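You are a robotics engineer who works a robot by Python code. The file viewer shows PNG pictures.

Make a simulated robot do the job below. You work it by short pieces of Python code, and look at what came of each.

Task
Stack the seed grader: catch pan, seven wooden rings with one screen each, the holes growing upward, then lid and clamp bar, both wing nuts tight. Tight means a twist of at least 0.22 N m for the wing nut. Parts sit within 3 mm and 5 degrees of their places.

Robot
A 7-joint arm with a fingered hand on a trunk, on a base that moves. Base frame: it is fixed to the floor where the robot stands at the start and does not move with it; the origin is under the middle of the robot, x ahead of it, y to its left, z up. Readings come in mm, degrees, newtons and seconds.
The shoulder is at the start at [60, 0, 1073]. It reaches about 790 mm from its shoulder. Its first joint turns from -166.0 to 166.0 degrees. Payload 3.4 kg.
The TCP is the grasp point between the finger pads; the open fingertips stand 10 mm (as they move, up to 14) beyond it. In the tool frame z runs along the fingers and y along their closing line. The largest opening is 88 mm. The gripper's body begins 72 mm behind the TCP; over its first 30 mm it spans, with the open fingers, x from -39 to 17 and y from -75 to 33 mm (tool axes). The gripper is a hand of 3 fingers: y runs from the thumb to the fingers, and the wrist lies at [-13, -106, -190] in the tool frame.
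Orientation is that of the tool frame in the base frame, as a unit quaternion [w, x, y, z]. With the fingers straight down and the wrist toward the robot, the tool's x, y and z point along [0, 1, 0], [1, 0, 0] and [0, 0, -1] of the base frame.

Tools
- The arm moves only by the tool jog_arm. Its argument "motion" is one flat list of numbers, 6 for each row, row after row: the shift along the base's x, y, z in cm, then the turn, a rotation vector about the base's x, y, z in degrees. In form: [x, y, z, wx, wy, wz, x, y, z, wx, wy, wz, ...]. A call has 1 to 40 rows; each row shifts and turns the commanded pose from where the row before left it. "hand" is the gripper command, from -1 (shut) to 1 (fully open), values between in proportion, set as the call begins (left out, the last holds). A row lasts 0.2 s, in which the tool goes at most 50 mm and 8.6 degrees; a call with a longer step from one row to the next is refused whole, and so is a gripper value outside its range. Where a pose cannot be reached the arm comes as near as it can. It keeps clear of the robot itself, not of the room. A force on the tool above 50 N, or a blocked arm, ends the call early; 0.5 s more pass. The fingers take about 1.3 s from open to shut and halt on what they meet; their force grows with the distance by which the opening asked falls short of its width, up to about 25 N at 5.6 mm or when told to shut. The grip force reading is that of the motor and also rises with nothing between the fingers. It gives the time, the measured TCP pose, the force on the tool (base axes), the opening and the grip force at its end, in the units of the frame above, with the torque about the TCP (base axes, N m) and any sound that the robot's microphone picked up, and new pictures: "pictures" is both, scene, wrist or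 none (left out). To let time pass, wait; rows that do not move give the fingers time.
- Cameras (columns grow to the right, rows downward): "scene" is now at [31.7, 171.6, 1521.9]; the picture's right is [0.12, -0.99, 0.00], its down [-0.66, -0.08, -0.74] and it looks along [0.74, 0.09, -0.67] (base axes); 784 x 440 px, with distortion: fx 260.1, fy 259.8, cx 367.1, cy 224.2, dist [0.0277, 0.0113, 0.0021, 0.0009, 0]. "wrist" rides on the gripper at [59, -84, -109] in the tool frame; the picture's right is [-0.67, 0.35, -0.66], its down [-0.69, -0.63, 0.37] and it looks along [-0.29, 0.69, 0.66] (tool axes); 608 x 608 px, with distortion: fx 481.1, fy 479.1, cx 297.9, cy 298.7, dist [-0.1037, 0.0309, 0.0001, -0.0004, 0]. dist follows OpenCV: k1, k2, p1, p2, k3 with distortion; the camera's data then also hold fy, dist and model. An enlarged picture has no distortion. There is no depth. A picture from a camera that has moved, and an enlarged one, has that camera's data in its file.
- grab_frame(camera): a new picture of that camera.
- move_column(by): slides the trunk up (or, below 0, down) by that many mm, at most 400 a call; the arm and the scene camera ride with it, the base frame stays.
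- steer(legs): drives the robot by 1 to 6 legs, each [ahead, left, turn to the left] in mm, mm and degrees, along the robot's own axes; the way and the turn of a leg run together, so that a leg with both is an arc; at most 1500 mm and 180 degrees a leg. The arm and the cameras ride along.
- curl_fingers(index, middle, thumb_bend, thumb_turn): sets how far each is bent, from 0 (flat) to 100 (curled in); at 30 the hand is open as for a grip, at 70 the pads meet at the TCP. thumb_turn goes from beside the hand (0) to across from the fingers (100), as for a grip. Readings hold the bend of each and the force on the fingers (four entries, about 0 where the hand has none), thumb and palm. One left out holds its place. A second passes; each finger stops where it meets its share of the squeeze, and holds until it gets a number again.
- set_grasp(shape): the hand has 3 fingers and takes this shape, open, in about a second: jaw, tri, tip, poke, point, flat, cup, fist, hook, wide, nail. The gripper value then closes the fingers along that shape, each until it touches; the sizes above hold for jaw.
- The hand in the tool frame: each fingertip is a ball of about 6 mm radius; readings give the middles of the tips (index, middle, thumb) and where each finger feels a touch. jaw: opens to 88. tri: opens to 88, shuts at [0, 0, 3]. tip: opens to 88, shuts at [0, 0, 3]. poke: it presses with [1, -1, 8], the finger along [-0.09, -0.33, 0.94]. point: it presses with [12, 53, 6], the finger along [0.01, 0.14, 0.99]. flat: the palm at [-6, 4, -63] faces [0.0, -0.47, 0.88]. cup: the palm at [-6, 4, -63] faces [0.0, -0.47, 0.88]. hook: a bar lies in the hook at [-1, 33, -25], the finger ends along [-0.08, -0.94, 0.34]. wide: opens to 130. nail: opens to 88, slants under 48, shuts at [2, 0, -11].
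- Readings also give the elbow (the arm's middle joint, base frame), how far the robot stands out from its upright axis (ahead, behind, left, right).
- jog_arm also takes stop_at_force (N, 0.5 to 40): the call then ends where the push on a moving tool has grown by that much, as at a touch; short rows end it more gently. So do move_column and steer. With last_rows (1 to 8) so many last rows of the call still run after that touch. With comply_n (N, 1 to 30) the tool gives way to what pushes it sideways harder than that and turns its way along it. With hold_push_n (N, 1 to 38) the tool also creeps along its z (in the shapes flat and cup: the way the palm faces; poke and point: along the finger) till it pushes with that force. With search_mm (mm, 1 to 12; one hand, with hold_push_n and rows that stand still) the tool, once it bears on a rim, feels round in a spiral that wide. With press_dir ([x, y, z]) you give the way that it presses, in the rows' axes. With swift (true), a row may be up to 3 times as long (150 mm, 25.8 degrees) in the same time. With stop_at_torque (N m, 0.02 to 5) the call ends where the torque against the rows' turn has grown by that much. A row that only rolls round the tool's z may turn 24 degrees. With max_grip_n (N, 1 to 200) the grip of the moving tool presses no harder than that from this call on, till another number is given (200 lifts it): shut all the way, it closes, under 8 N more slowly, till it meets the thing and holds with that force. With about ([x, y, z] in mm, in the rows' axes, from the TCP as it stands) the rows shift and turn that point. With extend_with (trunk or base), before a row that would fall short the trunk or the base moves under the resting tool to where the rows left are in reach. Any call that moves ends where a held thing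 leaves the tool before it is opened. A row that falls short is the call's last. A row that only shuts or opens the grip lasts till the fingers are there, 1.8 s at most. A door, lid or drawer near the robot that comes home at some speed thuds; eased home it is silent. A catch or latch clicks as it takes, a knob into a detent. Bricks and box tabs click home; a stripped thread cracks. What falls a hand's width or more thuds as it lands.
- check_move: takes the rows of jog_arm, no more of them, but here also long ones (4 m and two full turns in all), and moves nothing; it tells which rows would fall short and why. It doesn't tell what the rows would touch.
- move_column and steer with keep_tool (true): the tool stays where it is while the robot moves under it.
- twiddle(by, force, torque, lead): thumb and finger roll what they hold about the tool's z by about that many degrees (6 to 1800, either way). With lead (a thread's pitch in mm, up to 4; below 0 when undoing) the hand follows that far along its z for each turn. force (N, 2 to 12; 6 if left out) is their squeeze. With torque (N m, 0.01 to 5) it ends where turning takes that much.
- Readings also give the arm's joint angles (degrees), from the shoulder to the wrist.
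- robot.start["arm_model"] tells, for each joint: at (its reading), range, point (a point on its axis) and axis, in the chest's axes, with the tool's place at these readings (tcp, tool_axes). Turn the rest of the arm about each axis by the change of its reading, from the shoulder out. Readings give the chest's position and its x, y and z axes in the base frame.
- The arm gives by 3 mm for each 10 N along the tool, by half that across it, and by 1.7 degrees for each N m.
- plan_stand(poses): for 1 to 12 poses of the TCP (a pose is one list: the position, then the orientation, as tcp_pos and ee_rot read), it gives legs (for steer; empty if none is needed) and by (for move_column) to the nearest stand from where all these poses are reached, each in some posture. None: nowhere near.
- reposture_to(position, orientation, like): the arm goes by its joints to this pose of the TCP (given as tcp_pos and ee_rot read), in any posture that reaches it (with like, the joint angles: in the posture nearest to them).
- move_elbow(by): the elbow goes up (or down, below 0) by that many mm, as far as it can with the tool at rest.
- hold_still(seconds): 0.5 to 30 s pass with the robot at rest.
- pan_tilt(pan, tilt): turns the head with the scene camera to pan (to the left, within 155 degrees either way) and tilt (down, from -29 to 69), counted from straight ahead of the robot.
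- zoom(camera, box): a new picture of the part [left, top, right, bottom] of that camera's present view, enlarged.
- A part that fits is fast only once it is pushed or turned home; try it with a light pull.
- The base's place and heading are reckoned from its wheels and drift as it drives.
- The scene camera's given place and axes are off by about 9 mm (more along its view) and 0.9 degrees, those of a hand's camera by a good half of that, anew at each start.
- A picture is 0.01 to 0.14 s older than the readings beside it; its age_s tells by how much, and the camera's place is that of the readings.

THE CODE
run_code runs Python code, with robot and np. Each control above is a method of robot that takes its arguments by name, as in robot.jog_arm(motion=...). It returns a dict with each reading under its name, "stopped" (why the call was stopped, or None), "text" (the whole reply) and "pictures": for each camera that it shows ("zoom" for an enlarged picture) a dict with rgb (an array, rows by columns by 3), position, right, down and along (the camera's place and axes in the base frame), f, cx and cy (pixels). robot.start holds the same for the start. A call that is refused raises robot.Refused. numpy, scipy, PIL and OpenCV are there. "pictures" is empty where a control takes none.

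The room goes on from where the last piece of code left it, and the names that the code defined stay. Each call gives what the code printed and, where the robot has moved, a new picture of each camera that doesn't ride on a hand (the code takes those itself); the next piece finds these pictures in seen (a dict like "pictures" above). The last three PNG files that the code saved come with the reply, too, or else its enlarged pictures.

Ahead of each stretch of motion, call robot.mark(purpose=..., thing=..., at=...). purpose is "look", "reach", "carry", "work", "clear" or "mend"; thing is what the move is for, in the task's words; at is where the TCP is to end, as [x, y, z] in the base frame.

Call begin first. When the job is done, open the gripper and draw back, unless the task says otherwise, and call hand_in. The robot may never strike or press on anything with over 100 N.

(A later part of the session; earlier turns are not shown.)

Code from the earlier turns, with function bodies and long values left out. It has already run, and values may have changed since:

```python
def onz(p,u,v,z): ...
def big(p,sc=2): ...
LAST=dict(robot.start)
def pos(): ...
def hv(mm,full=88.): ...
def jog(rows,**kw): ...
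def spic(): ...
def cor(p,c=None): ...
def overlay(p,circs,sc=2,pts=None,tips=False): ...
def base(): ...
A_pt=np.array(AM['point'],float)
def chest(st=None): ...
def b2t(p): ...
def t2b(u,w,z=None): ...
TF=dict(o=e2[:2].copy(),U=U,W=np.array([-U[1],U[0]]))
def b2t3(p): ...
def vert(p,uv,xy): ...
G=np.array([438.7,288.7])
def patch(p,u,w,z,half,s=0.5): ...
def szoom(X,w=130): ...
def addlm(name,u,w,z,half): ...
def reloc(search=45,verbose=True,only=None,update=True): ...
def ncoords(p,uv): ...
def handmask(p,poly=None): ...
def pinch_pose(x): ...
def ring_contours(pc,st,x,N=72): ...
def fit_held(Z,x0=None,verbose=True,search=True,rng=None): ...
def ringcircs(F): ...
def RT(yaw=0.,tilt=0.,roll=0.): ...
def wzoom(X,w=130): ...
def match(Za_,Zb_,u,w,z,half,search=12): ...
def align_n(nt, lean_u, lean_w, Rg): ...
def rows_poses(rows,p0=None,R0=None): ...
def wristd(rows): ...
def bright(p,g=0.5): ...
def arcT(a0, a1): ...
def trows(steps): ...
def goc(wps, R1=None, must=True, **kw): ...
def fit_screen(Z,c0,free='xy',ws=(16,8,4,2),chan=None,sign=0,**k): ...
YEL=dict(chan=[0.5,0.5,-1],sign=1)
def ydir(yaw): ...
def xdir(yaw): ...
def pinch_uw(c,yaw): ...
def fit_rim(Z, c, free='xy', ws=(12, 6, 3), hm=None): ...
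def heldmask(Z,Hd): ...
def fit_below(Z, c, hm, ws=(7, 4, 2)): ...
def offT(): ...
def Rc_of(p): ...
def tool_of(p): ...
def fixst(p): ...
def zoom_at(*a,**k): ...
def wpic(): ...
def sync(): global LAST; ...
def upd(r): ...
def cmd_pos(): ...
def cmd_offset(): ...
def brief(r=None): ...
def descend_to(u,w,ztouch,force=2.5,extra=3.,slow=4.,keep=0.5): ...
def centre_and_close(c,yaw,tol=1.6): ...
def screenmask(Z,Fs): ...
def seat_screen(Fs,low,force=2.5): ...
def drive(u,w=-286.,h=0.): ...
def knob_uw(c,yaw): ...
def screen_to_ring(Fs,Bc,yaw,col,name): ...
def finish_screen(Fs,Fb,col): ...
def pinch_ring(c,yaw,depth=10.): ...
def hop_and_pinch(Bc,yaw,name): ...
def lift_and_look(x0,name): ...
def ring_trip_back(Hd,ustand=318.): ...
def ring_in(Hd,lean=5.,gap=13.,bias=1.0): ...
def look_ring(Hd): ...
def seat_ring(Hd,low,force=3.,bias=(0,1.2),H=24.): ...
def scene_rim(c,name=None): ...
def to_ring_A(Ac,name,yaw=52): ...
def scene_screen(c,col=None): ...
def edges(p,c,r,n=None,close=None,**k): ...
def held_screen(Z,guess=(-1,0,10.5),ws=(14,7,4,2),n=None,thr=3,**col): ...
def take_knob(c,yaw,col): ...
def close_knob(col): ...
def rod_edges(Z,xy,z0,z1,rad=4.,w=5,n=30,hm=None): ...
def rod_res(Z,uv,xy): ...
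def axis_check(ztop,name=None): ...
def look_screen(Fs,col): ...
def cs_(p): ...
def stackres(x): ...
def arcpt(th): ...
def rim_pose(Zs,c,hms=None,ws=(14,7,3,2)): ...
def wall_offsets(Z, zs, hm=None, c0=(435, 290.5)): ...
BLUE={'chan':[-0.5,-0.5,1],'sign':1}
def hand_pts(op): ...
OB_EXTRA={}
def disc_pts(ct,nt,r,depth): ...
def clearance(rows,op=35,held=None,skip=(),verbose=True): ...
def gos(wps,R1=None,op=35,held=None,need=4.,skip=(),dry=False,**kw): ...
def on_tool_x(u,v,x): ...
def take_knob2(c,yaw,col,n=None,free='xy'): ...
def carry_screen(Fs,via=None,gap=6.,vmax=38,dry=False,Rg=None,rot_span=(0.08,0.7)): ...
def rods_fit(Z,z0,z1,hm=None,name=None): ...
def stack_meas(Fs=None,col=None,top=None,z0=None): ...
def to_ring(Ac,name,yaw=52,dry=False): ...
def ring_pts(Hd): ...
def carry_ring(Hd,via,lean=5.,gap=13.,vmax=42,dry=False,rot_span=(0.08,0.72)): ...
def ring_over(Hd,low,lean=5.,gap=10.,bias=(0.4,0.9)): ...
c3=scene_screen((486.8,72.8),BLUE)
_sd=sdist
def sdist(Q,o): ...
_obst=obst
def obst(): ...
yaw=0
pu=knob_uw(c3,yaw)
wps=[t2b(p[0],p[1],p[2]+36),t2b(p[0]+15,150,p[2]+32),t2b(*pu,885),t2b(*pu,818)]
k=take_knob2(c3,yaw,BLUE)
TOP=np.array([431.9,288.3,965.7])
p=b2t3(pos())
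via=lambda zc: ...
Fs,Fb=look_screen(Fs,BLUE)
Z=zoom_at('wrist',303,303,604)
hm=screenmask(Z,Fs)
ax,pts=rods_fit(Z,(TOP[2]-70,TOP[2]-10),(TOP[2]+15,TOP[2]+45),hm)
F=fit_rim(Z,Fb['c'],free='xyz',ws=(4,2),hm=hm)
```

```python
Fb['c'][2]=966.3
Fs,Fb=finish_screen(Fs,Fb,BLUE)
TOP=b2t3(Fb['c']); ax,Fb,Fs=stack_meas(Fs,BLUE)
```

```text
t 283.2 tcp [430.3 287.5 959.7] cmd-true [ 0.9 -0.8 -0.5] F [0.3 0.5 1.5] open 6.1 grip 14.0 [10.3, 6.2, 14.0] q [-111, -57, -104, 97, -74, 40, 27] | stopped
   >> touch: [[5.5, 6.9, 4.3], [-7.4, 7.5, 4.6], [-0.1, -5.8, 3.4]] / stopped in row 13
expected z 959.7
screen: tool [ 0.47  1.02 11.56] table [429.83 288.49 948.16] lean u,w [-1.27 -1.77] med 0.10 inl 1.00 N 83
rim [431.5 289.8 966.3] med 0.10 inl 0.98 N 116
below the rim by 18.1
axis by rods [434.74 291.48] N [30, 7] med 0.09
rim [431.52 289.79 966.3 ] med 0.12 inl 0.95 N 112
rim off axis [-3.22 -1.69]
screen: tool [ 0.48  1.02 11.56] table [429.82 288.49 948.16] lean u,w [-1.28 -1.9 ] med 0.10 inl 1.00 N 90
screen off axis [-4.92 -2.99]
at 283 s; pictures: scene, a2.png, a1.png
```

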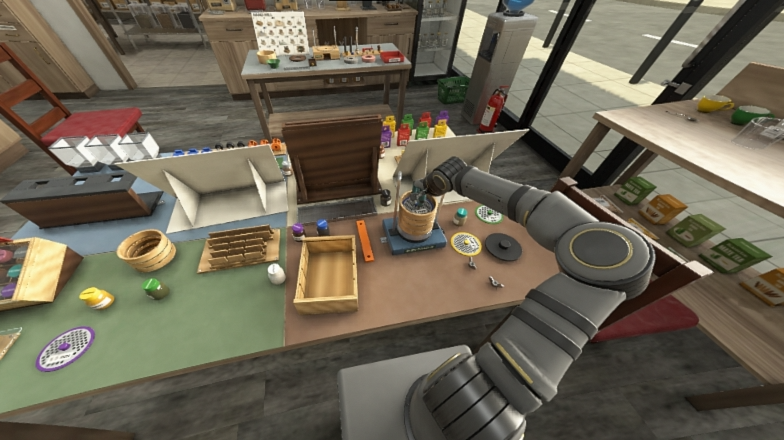

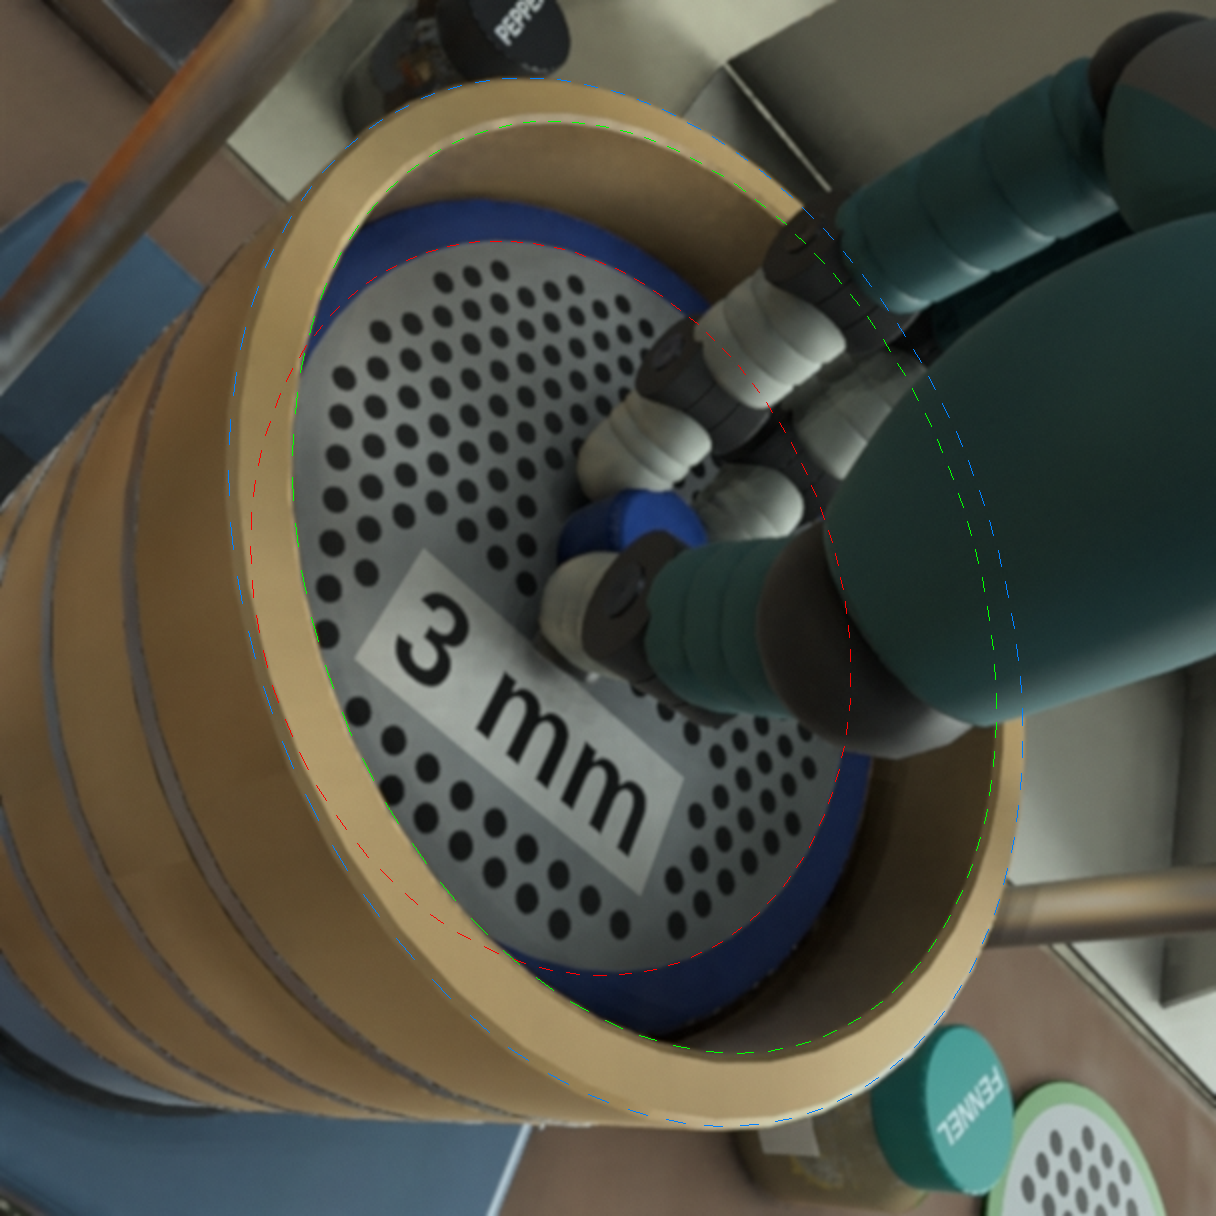

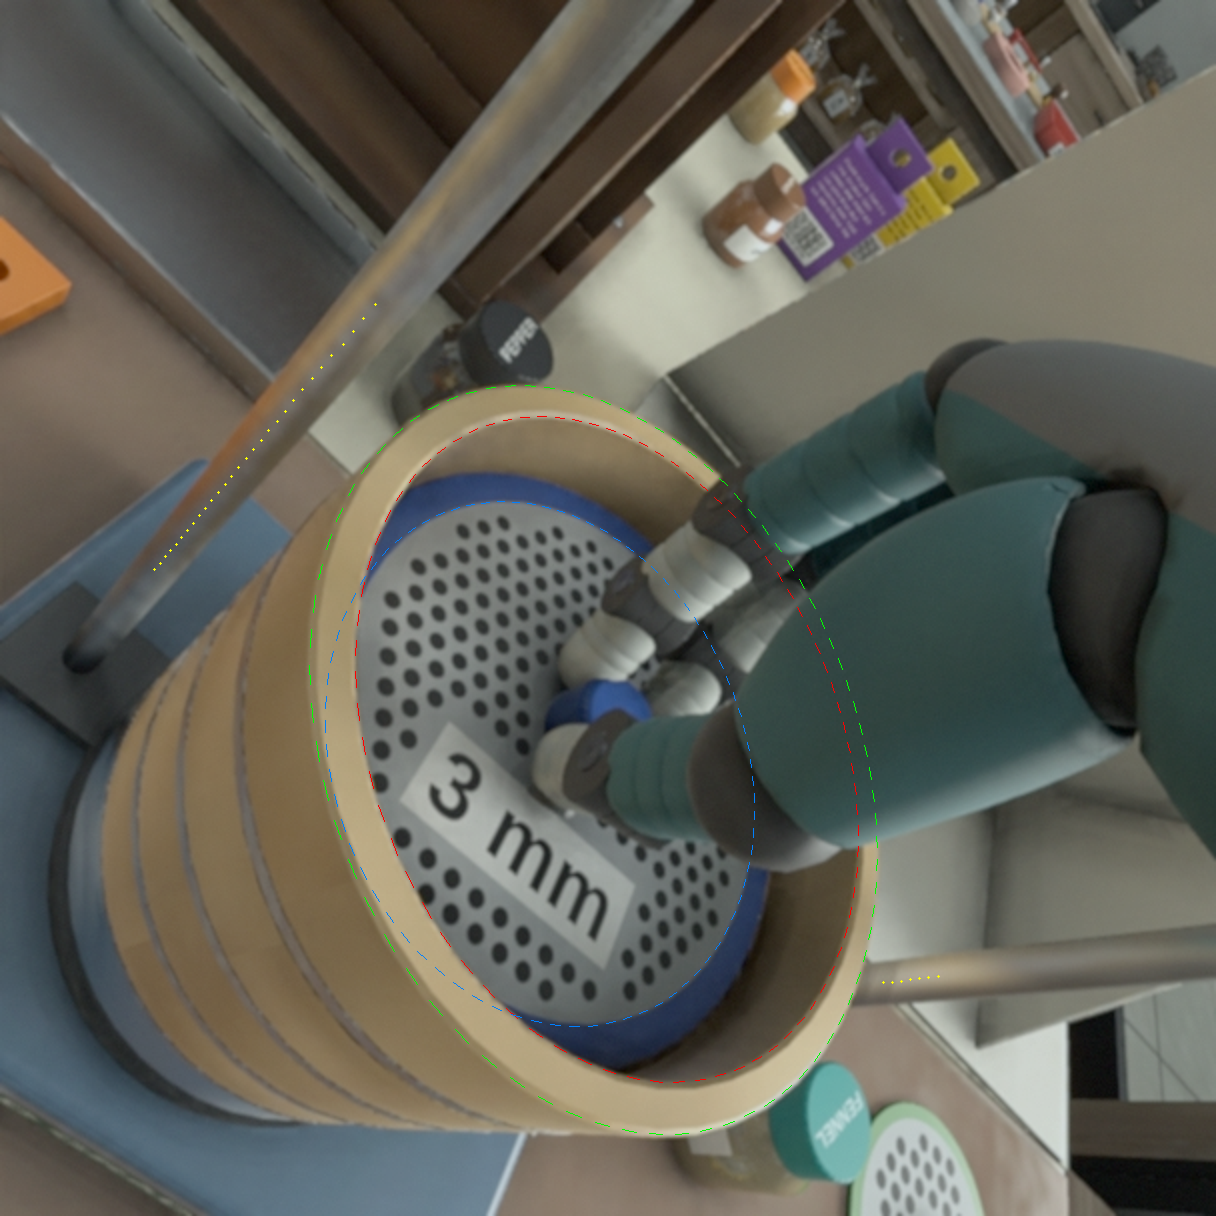

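```python
Zw=zoom_at('wrist',300,380,440); Zs=szoom(t2b(*G,945),90)
Rp=rim_pose([Zw],t2b(*TOP),hms=[handmask(Zw)],ws=(10,5,3,2))
Rp2=rim_pose([Zs],t2b(*TOP),ws=(8,4,2))
Rp3=rim_pose([Zw,Zs],t2b(*TOP),hms=[handmask(Zw),None],ws=(8,4,2))
overlay(bright(Zw,.7),[Rp,(Rp['c'],57.8,Rp['n'])]).save('a1.png'); big(bright(Zs,.8),2).save('a2.png')
```

```text
rim [431.52 289.76 966.62] lean u,w [-0.35 -0.32] med 0.05 inl 1.00 N 112
rim [431.44 289.23 965.13] lean u,w [-0.43 -0.17] med 0.09 inl 0.92 N 125
rim [431.53 288.86 966.57] lean u,w [ 0.04 -1.02] med 0.13 inl 0.99 N 165
at 283 s; pictures: a1.png, a2.png
```

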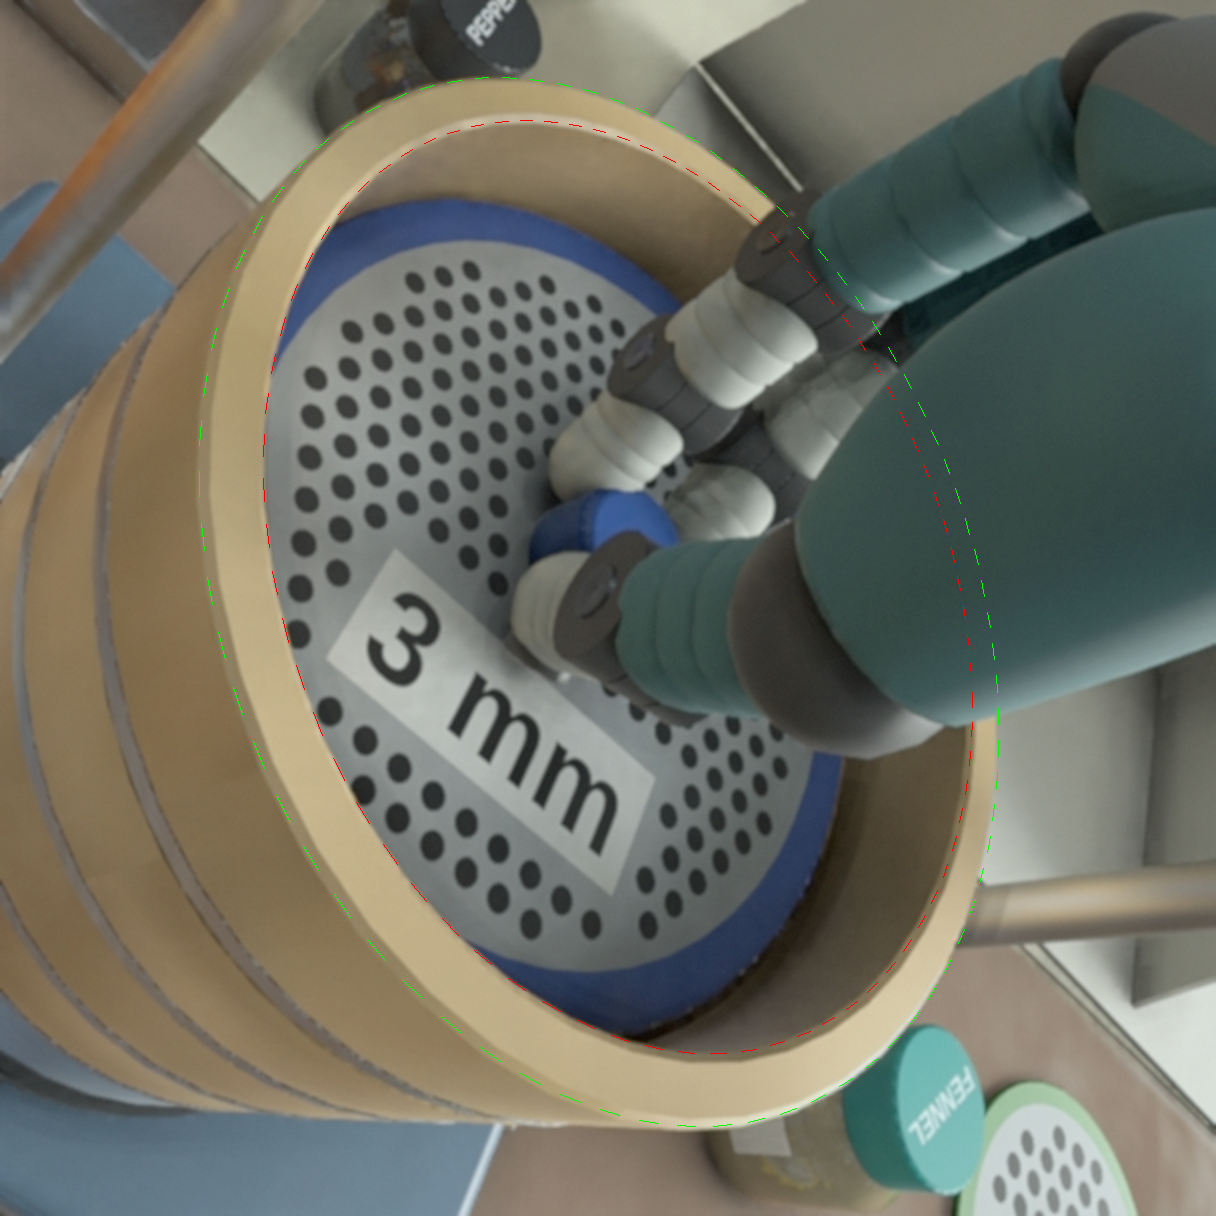

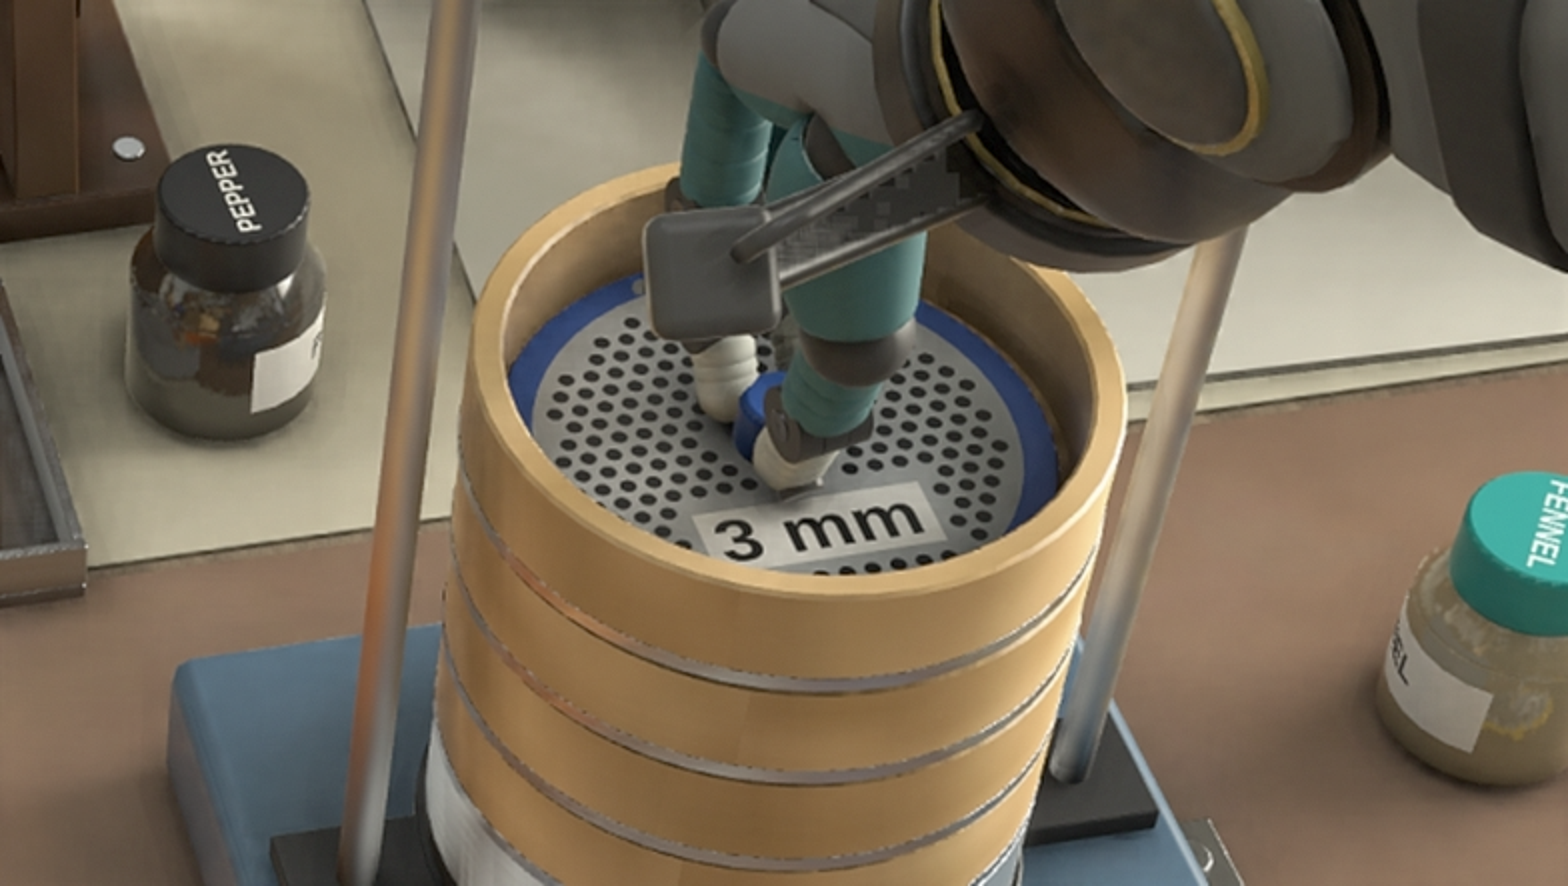

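```python
d=np.array([0.9,0.43]); need=5.6
robot.mark(purpose='work',thing='wooden ring 4, centred on the axis',at=[float(x) for x in pos()+np.r_[(d[0]*TF['U']+d[1]*TF['W'])*need,0]])
jog(trows([(d[0]*need/5,d[1]*need/5,0.15)]*5),stop_at_force=6); brief()
TOP=np.array([434.3,291.,966.2]); Fs['tool']=np.array([-0.4,1.6,11.4])
ax,Fb,Fs2=stack_meas(Fs,BLUE)
Zs=szoom(t2b(*G,945),90); Rp2=rim_pose([Zs],t2b(434,290,965.5),ws=(8,4,2)); big(bright(Zs,.8),2).save('a2.png')
```

```text
t 284.6 tcp [436.2 290.1 960.3] cmd-true [ 0.  -1.2 -0.6] F [ 0.1  0.6 -0.1] open 6.1 grip 14.2 [10.6, 5.6, 14.1] q [-111, -58, -104, 95, -73, 41, 26] 
   >> touch: [[5.4, 7.7, 3.6], [-6.1, 6.7, 3.9], [-0.5, -5.9, 1.9]]
axis by rods [435.38 291.39] N [30, 8] med 0.08
rim [434.35 289.79 966.2 ] med 0.08 inl 1.00 N 114
rim off axis [-1.04 -1.6 ]
screen: tool [ 0.06  1.58 11.29] table [436.09 291.69 949.02] lean u,w [-0.64  1.11] med 0.00 inl 1.00 N 135
screen off axis [0.7 0.3]
rim [433.12 288.72 965.86] lean u,w [0.07 0.01] med 0.09 inl 0.96 N 136
at 285 s; pictures: scene, a1.png, a2.png
```

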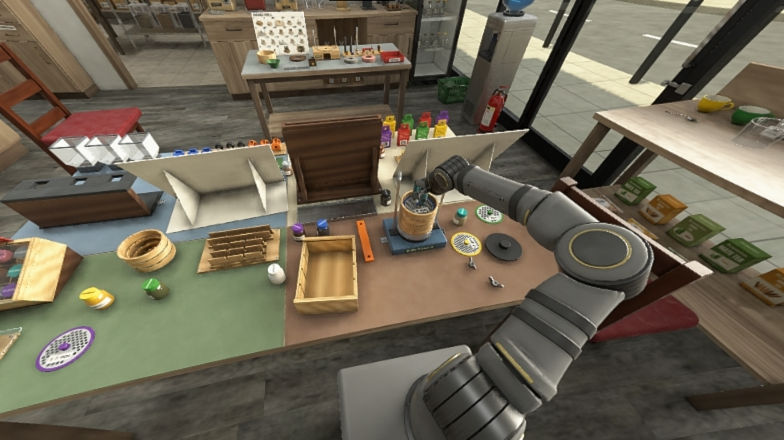

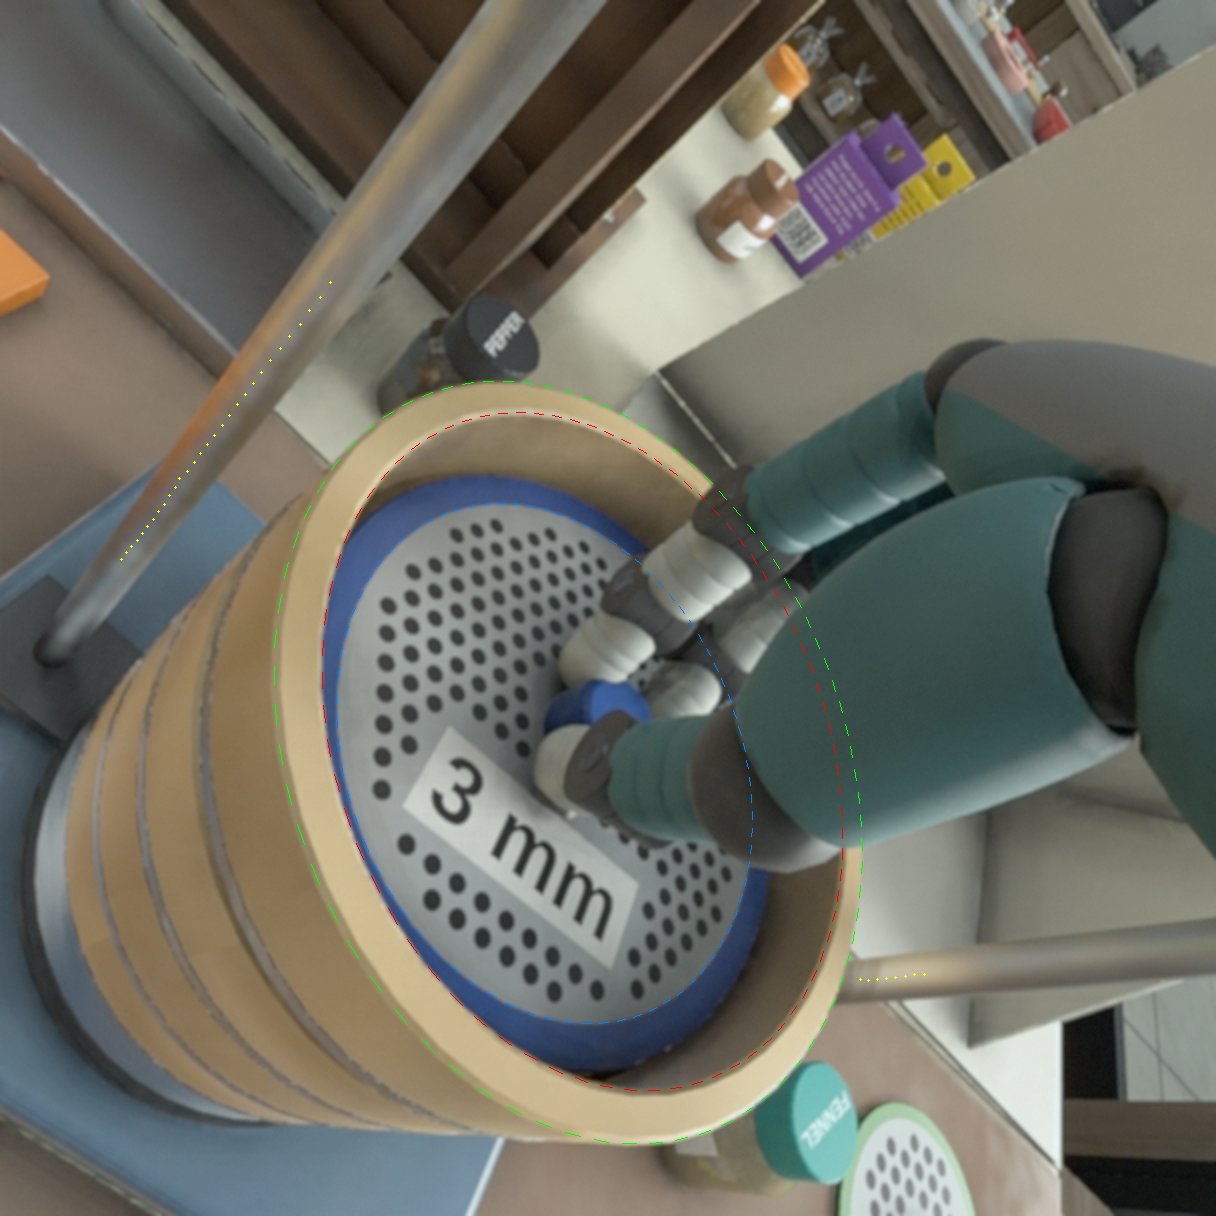

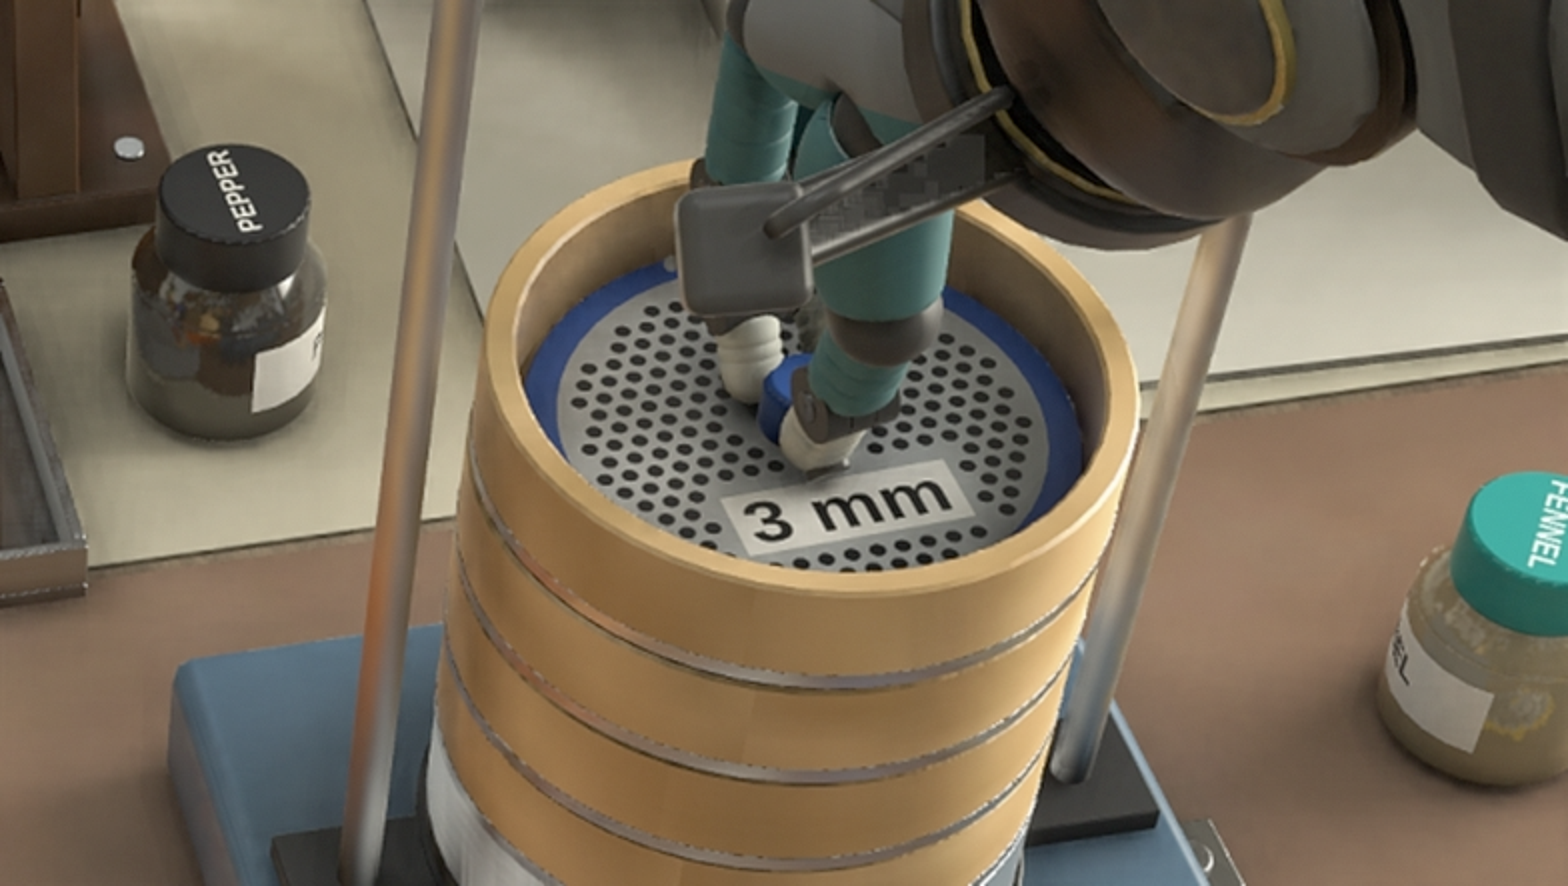

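```python
TOP=np.array([433.1,288.8,965.9])
c,Rc=chest(); sh=c+Rc@A_pt[1]; print('shoulder',b2t3(sh))
Bc=scene_rim((-414,364,877.7),'a2.png')
S=spic(); 
for z in (200,250,300,350,400): print(z,b2t(onz(cor(S),339,371,z))-b2t(base()))
def wd_at(stand,uwz,yaw,tilt=0,dz=0):
    shp=np.r_[t2b(stand[0],stand[1]+b2t(sh)[1]-b2t(base())[1]),sh[2]+dz]; return np.linalg.norm(t2b(*uwz)+RT(yaw,tilt)@np.array([-13,-106,-190.])-shp)
for stand in ((-70,-286),(-70,-245),(-50,-225),(-30,-205),(-20,-185)):
    print(stand,['%.0f'%wd_at(stand,*a) for a in (((Bc[0],Bc[1],871),36,0),((Bc[0],Bc[1],846),36,0),((*pinch_uw(Bc,36),823),36,-7),((-528.7,116,813),58,0),((*pinch_uw(TOP,-42),1000),-42,-9),((*pinch_uw(TOP,-42),1050),-42,-4),((*pinch_uw(TOP,-25),1050),-25,-4))])
big(S,2).save('a1.png')
```

```text
shoulder [ 313.38 -224.97 1076.21]
rim [-409.17  362.1   877.7 ] med 0.10 inl 0.99 N 170
   -> [-413.87  362.9   877.7 ]
200 [-208.42  348.32]
250 [-206.01  336.  ]
300 [-203.6   323.68]
350 [-201.19  311.36]
400 [-198.78  299.04]
(-70, -286) ['578', '580', '508', '474', '540', '569', '585']
(-70, -245) ['543', '544', '472', '449', '513', '543', '562']
(-50, -225) ['536', '537', '465', '455', '486', '516', '535']
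(-30, -205) ['531', '532', '460', '462', '458', '489', '508']
(-20, -185) ['521', '522', '450', '462', '438', '470', '490']
at 285 s; pictures: a2.png, a1.png
```

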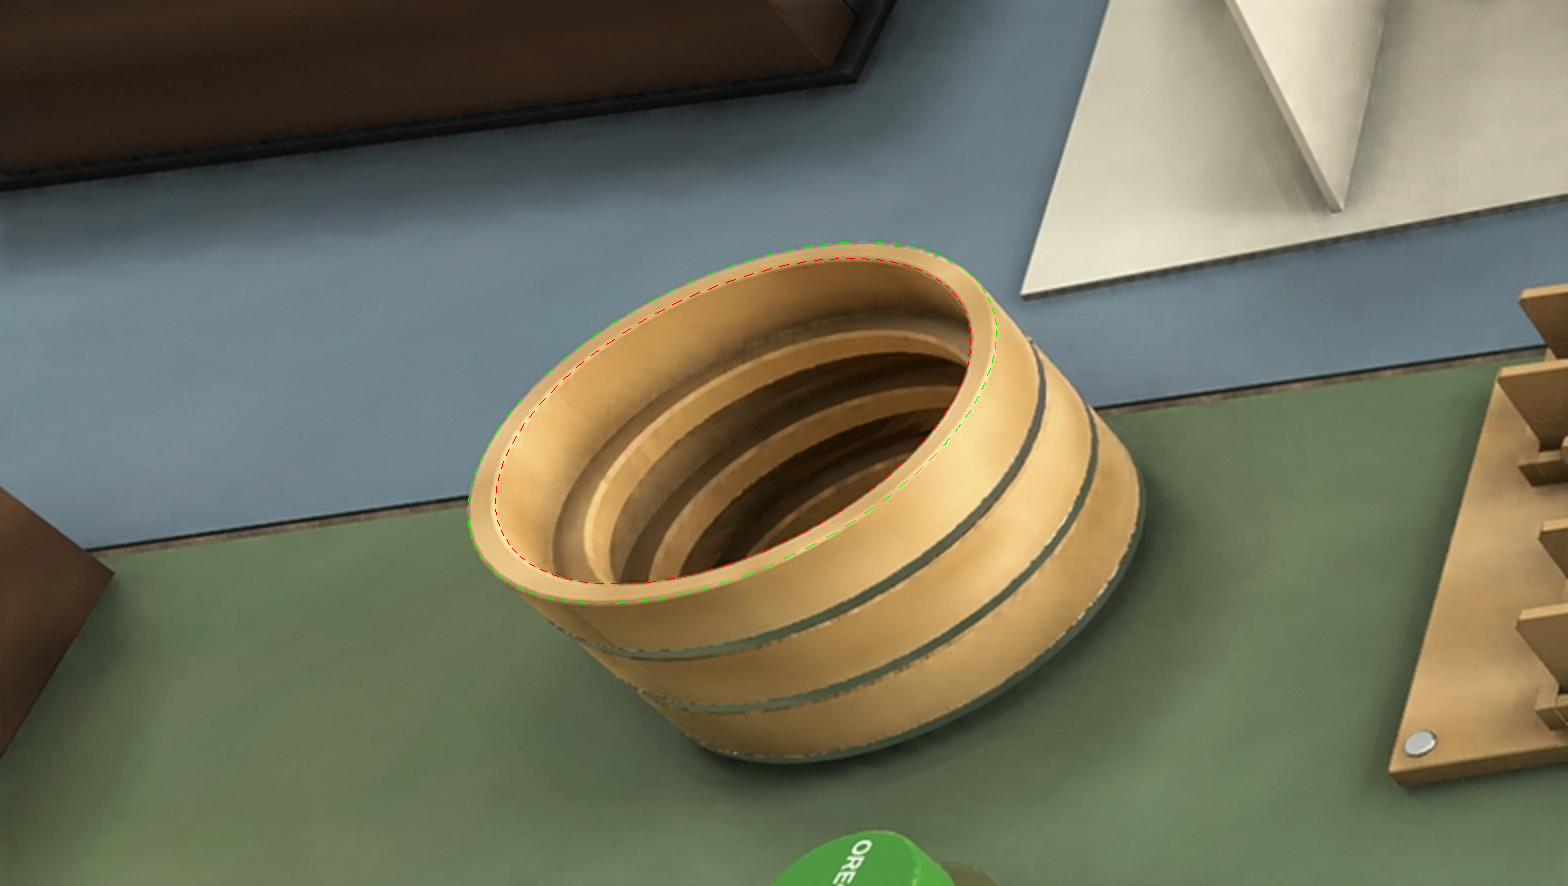

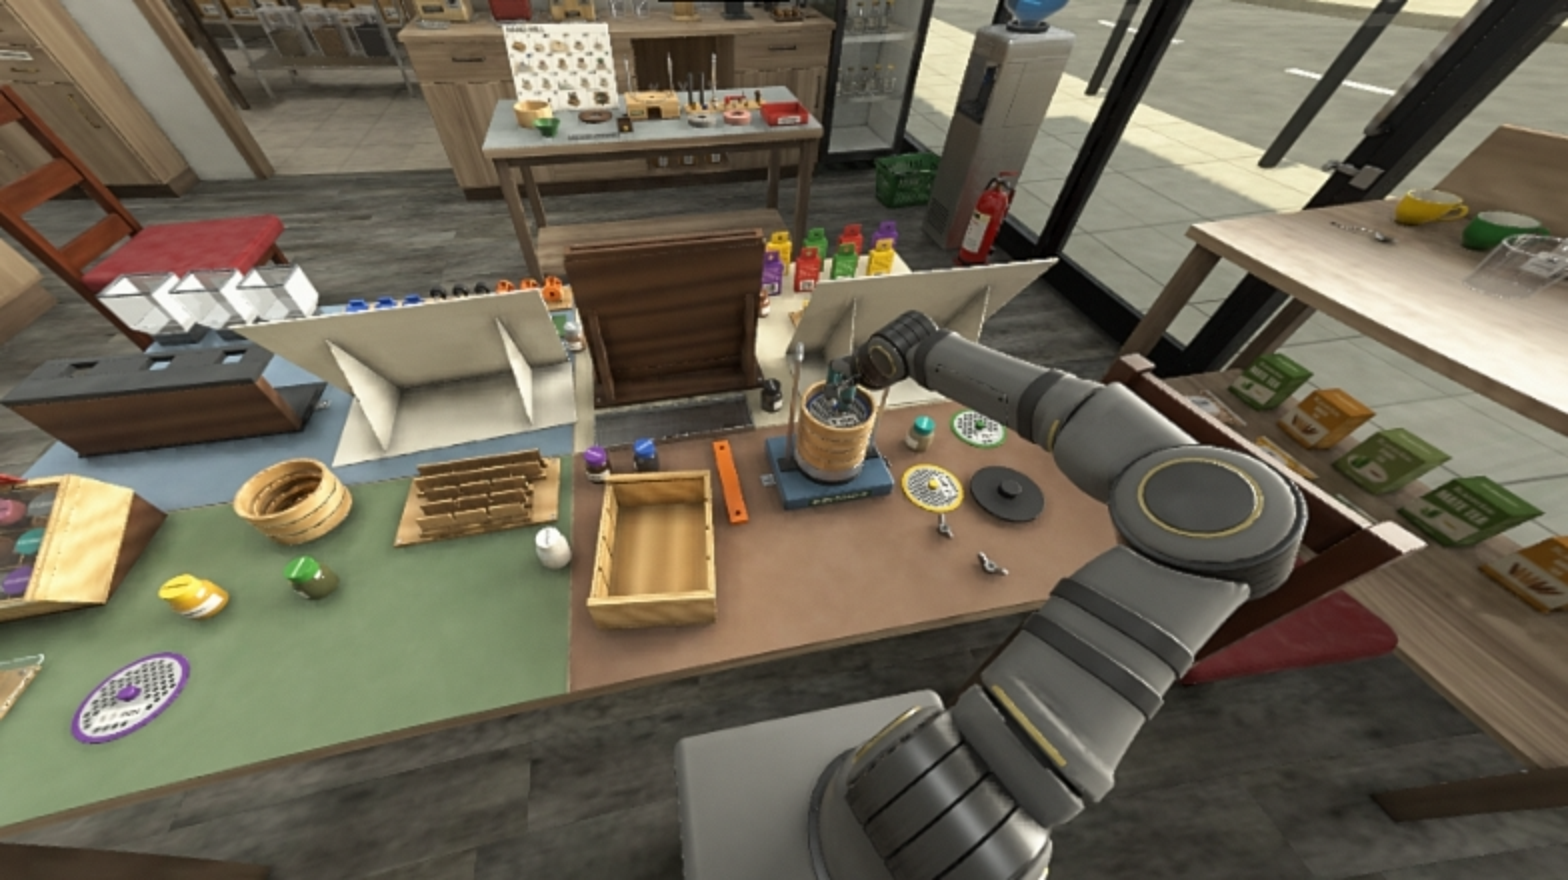

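```python
c4=scene_screen((608.5,220.3),YEL); print(c4)
p=b2t3(pos())
for yaw in (-42,-30,-15):
    pu=knob_uw(c4,yaw); print(yaw)
    wps=[t2b(p[0],p[1],p[2]+38),t2b(p[0]+15,185,p[2]+36),t2b(pu[0]-15,pu[1]-35,915),t2b(*pu,870),t2b(*pu,817.5)]
    gos(wps,RT(yaw),op=35,skip=(),vmax=36,acc=8,blend=[14,40,40,25],rot_span=(0.25,0.85),dry=True)
```

```text
c [1436.42 -228.63  802.4 ] r 44.31 tilt [0. 0.] med 0.27 inl 1.00 N 180
[603.14 221.43 802.4 ]
-42
clearance (15 rows): stack 3.4 (row 0, pt 16), rodR 23.8 (row 3, pt 30)
every row is in reach
wrist distance 359.0 442.0
-30
clearance (15 rows): stack 3.4 (row 0, pt 16), rodR 23.8 (row 3, pt 30)
every row is in reach
wrist distance 361.0 442.0
-15
clearance (15 rows): stack 3.4 (row 0, pt 16), rodR 23.8 (row 3, pt 30)
every row is in reach
wrist distance 363.0 443.0
at 285 s; pictures: scene, 1281_zoom.png
```

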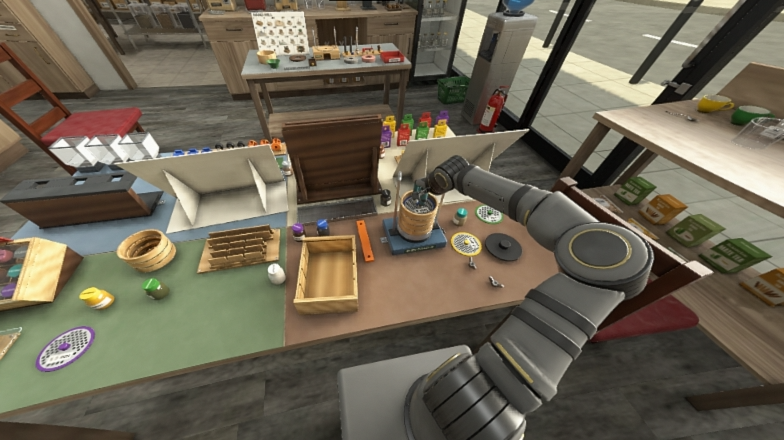

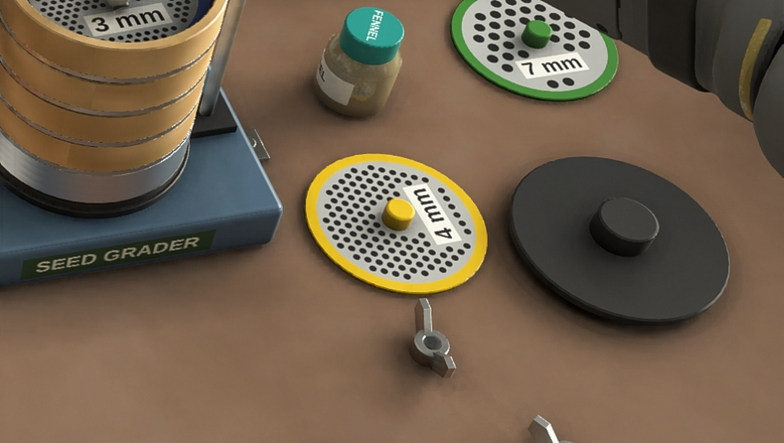

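```python
yaw=-12; pu=knob_uw(c4,yaw)
robot.mark(purpose='reach',thing='4 mm screen',at=[float(x) for x in t2b(*pu,812.7)])
wps=[t2b(p[0],p[1],p[2]+38),t2b(p[0]+15,185,p[2]+36),t2b(pu[0]-15,pu[1]-35,915),t2b(*pu,870),t2b(*pu,818)]
gos(wps,RT(yaw),op=35,need=2,vmax=36,acc=8,blend=[14,40,40,25],rot_span=(0.25,0.85),pre=3,hand=hv(34,130)); brief(); print(LAST['fingertips'])
r=scene_rim(TOP,'a2.png')
k=take_knob2(c4,yaw,YEL)
if abs(k[0]+0.8)<2.2 and abs(k[1]-1)<3.5 and k[2]<12.5: Fs=close_knob(YEL); print(LAST['fingertips'])
```

```text
clearance (15 rows): stack 3.4 (row 0, pt 16), rodR 23.8 (row 3, pt 30)
t 289.7 tcp [600.5 220.8 819. ] cmd-true [ 2.2 -0.2 -1. ] F [ 0.3  0.1 -0.7] open 33.0 grip 0.0 [0.0, 0.1, 0.0] q [-98, -71, -119, 93, -85, 26, 23] 
[[6.1, 22.3, 4.4], [-8.2, 23.8, 3.0], [0.1, -24.1, 3.4]]
rim [438.22 287.88 965.9 ] med 0.13 inl 0.94 N 158
   -> [433.52 288.68 965.9 ]
knob [601.96 220.79 802.4 ] in tool [-1.48  0.23 16.58] N 142 med 0.05 inl 1.00
t 292.0 tcp [602.9 218.9 813.7] cmd-true [-0.1  0.9 -0.9] F [-0.2  1.2  0.7] open 33.5 grip 0.1 [0.0, 0.1, 0.6] q [-98, -72, -120, 92, -86, 26, 23] 
   >> touch: [-, -, [2.2, -27.6, 10.7]] / a touch in row 8; it went on from row 9
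in tool [-0.49  1.29 11.3 ]
t 293.3 tcp [602.2 218.6 813.9] cmd-true [ 0.5  1.  -1.1] F [0.8 0.6 2.7] open 6.8 grip 7.3 [1.7, 1.0, 3.3] q [-98, -72, -120, 92, -86, 26, 23] 
   >> mean force: [-0.16, 0.03, 1.42] / touch: [[4.0, 6.8, 5.0], [-5.1, 6.3, 4.2], [0.9, -12.1, 7.2]]
screen: tool [-0.29  0.38 11.37] table [602.54 218.91 802.49] lean u,w [-0.1  0.1] med 0.00 inl 1.00 N 137
[[5.1, 10.0, 3.2], [-9.0, 9.5, 4.5], [-0.1, -13.6, 3.4]]
at 293 s; pictures: scene, a2.png, a1.png
```

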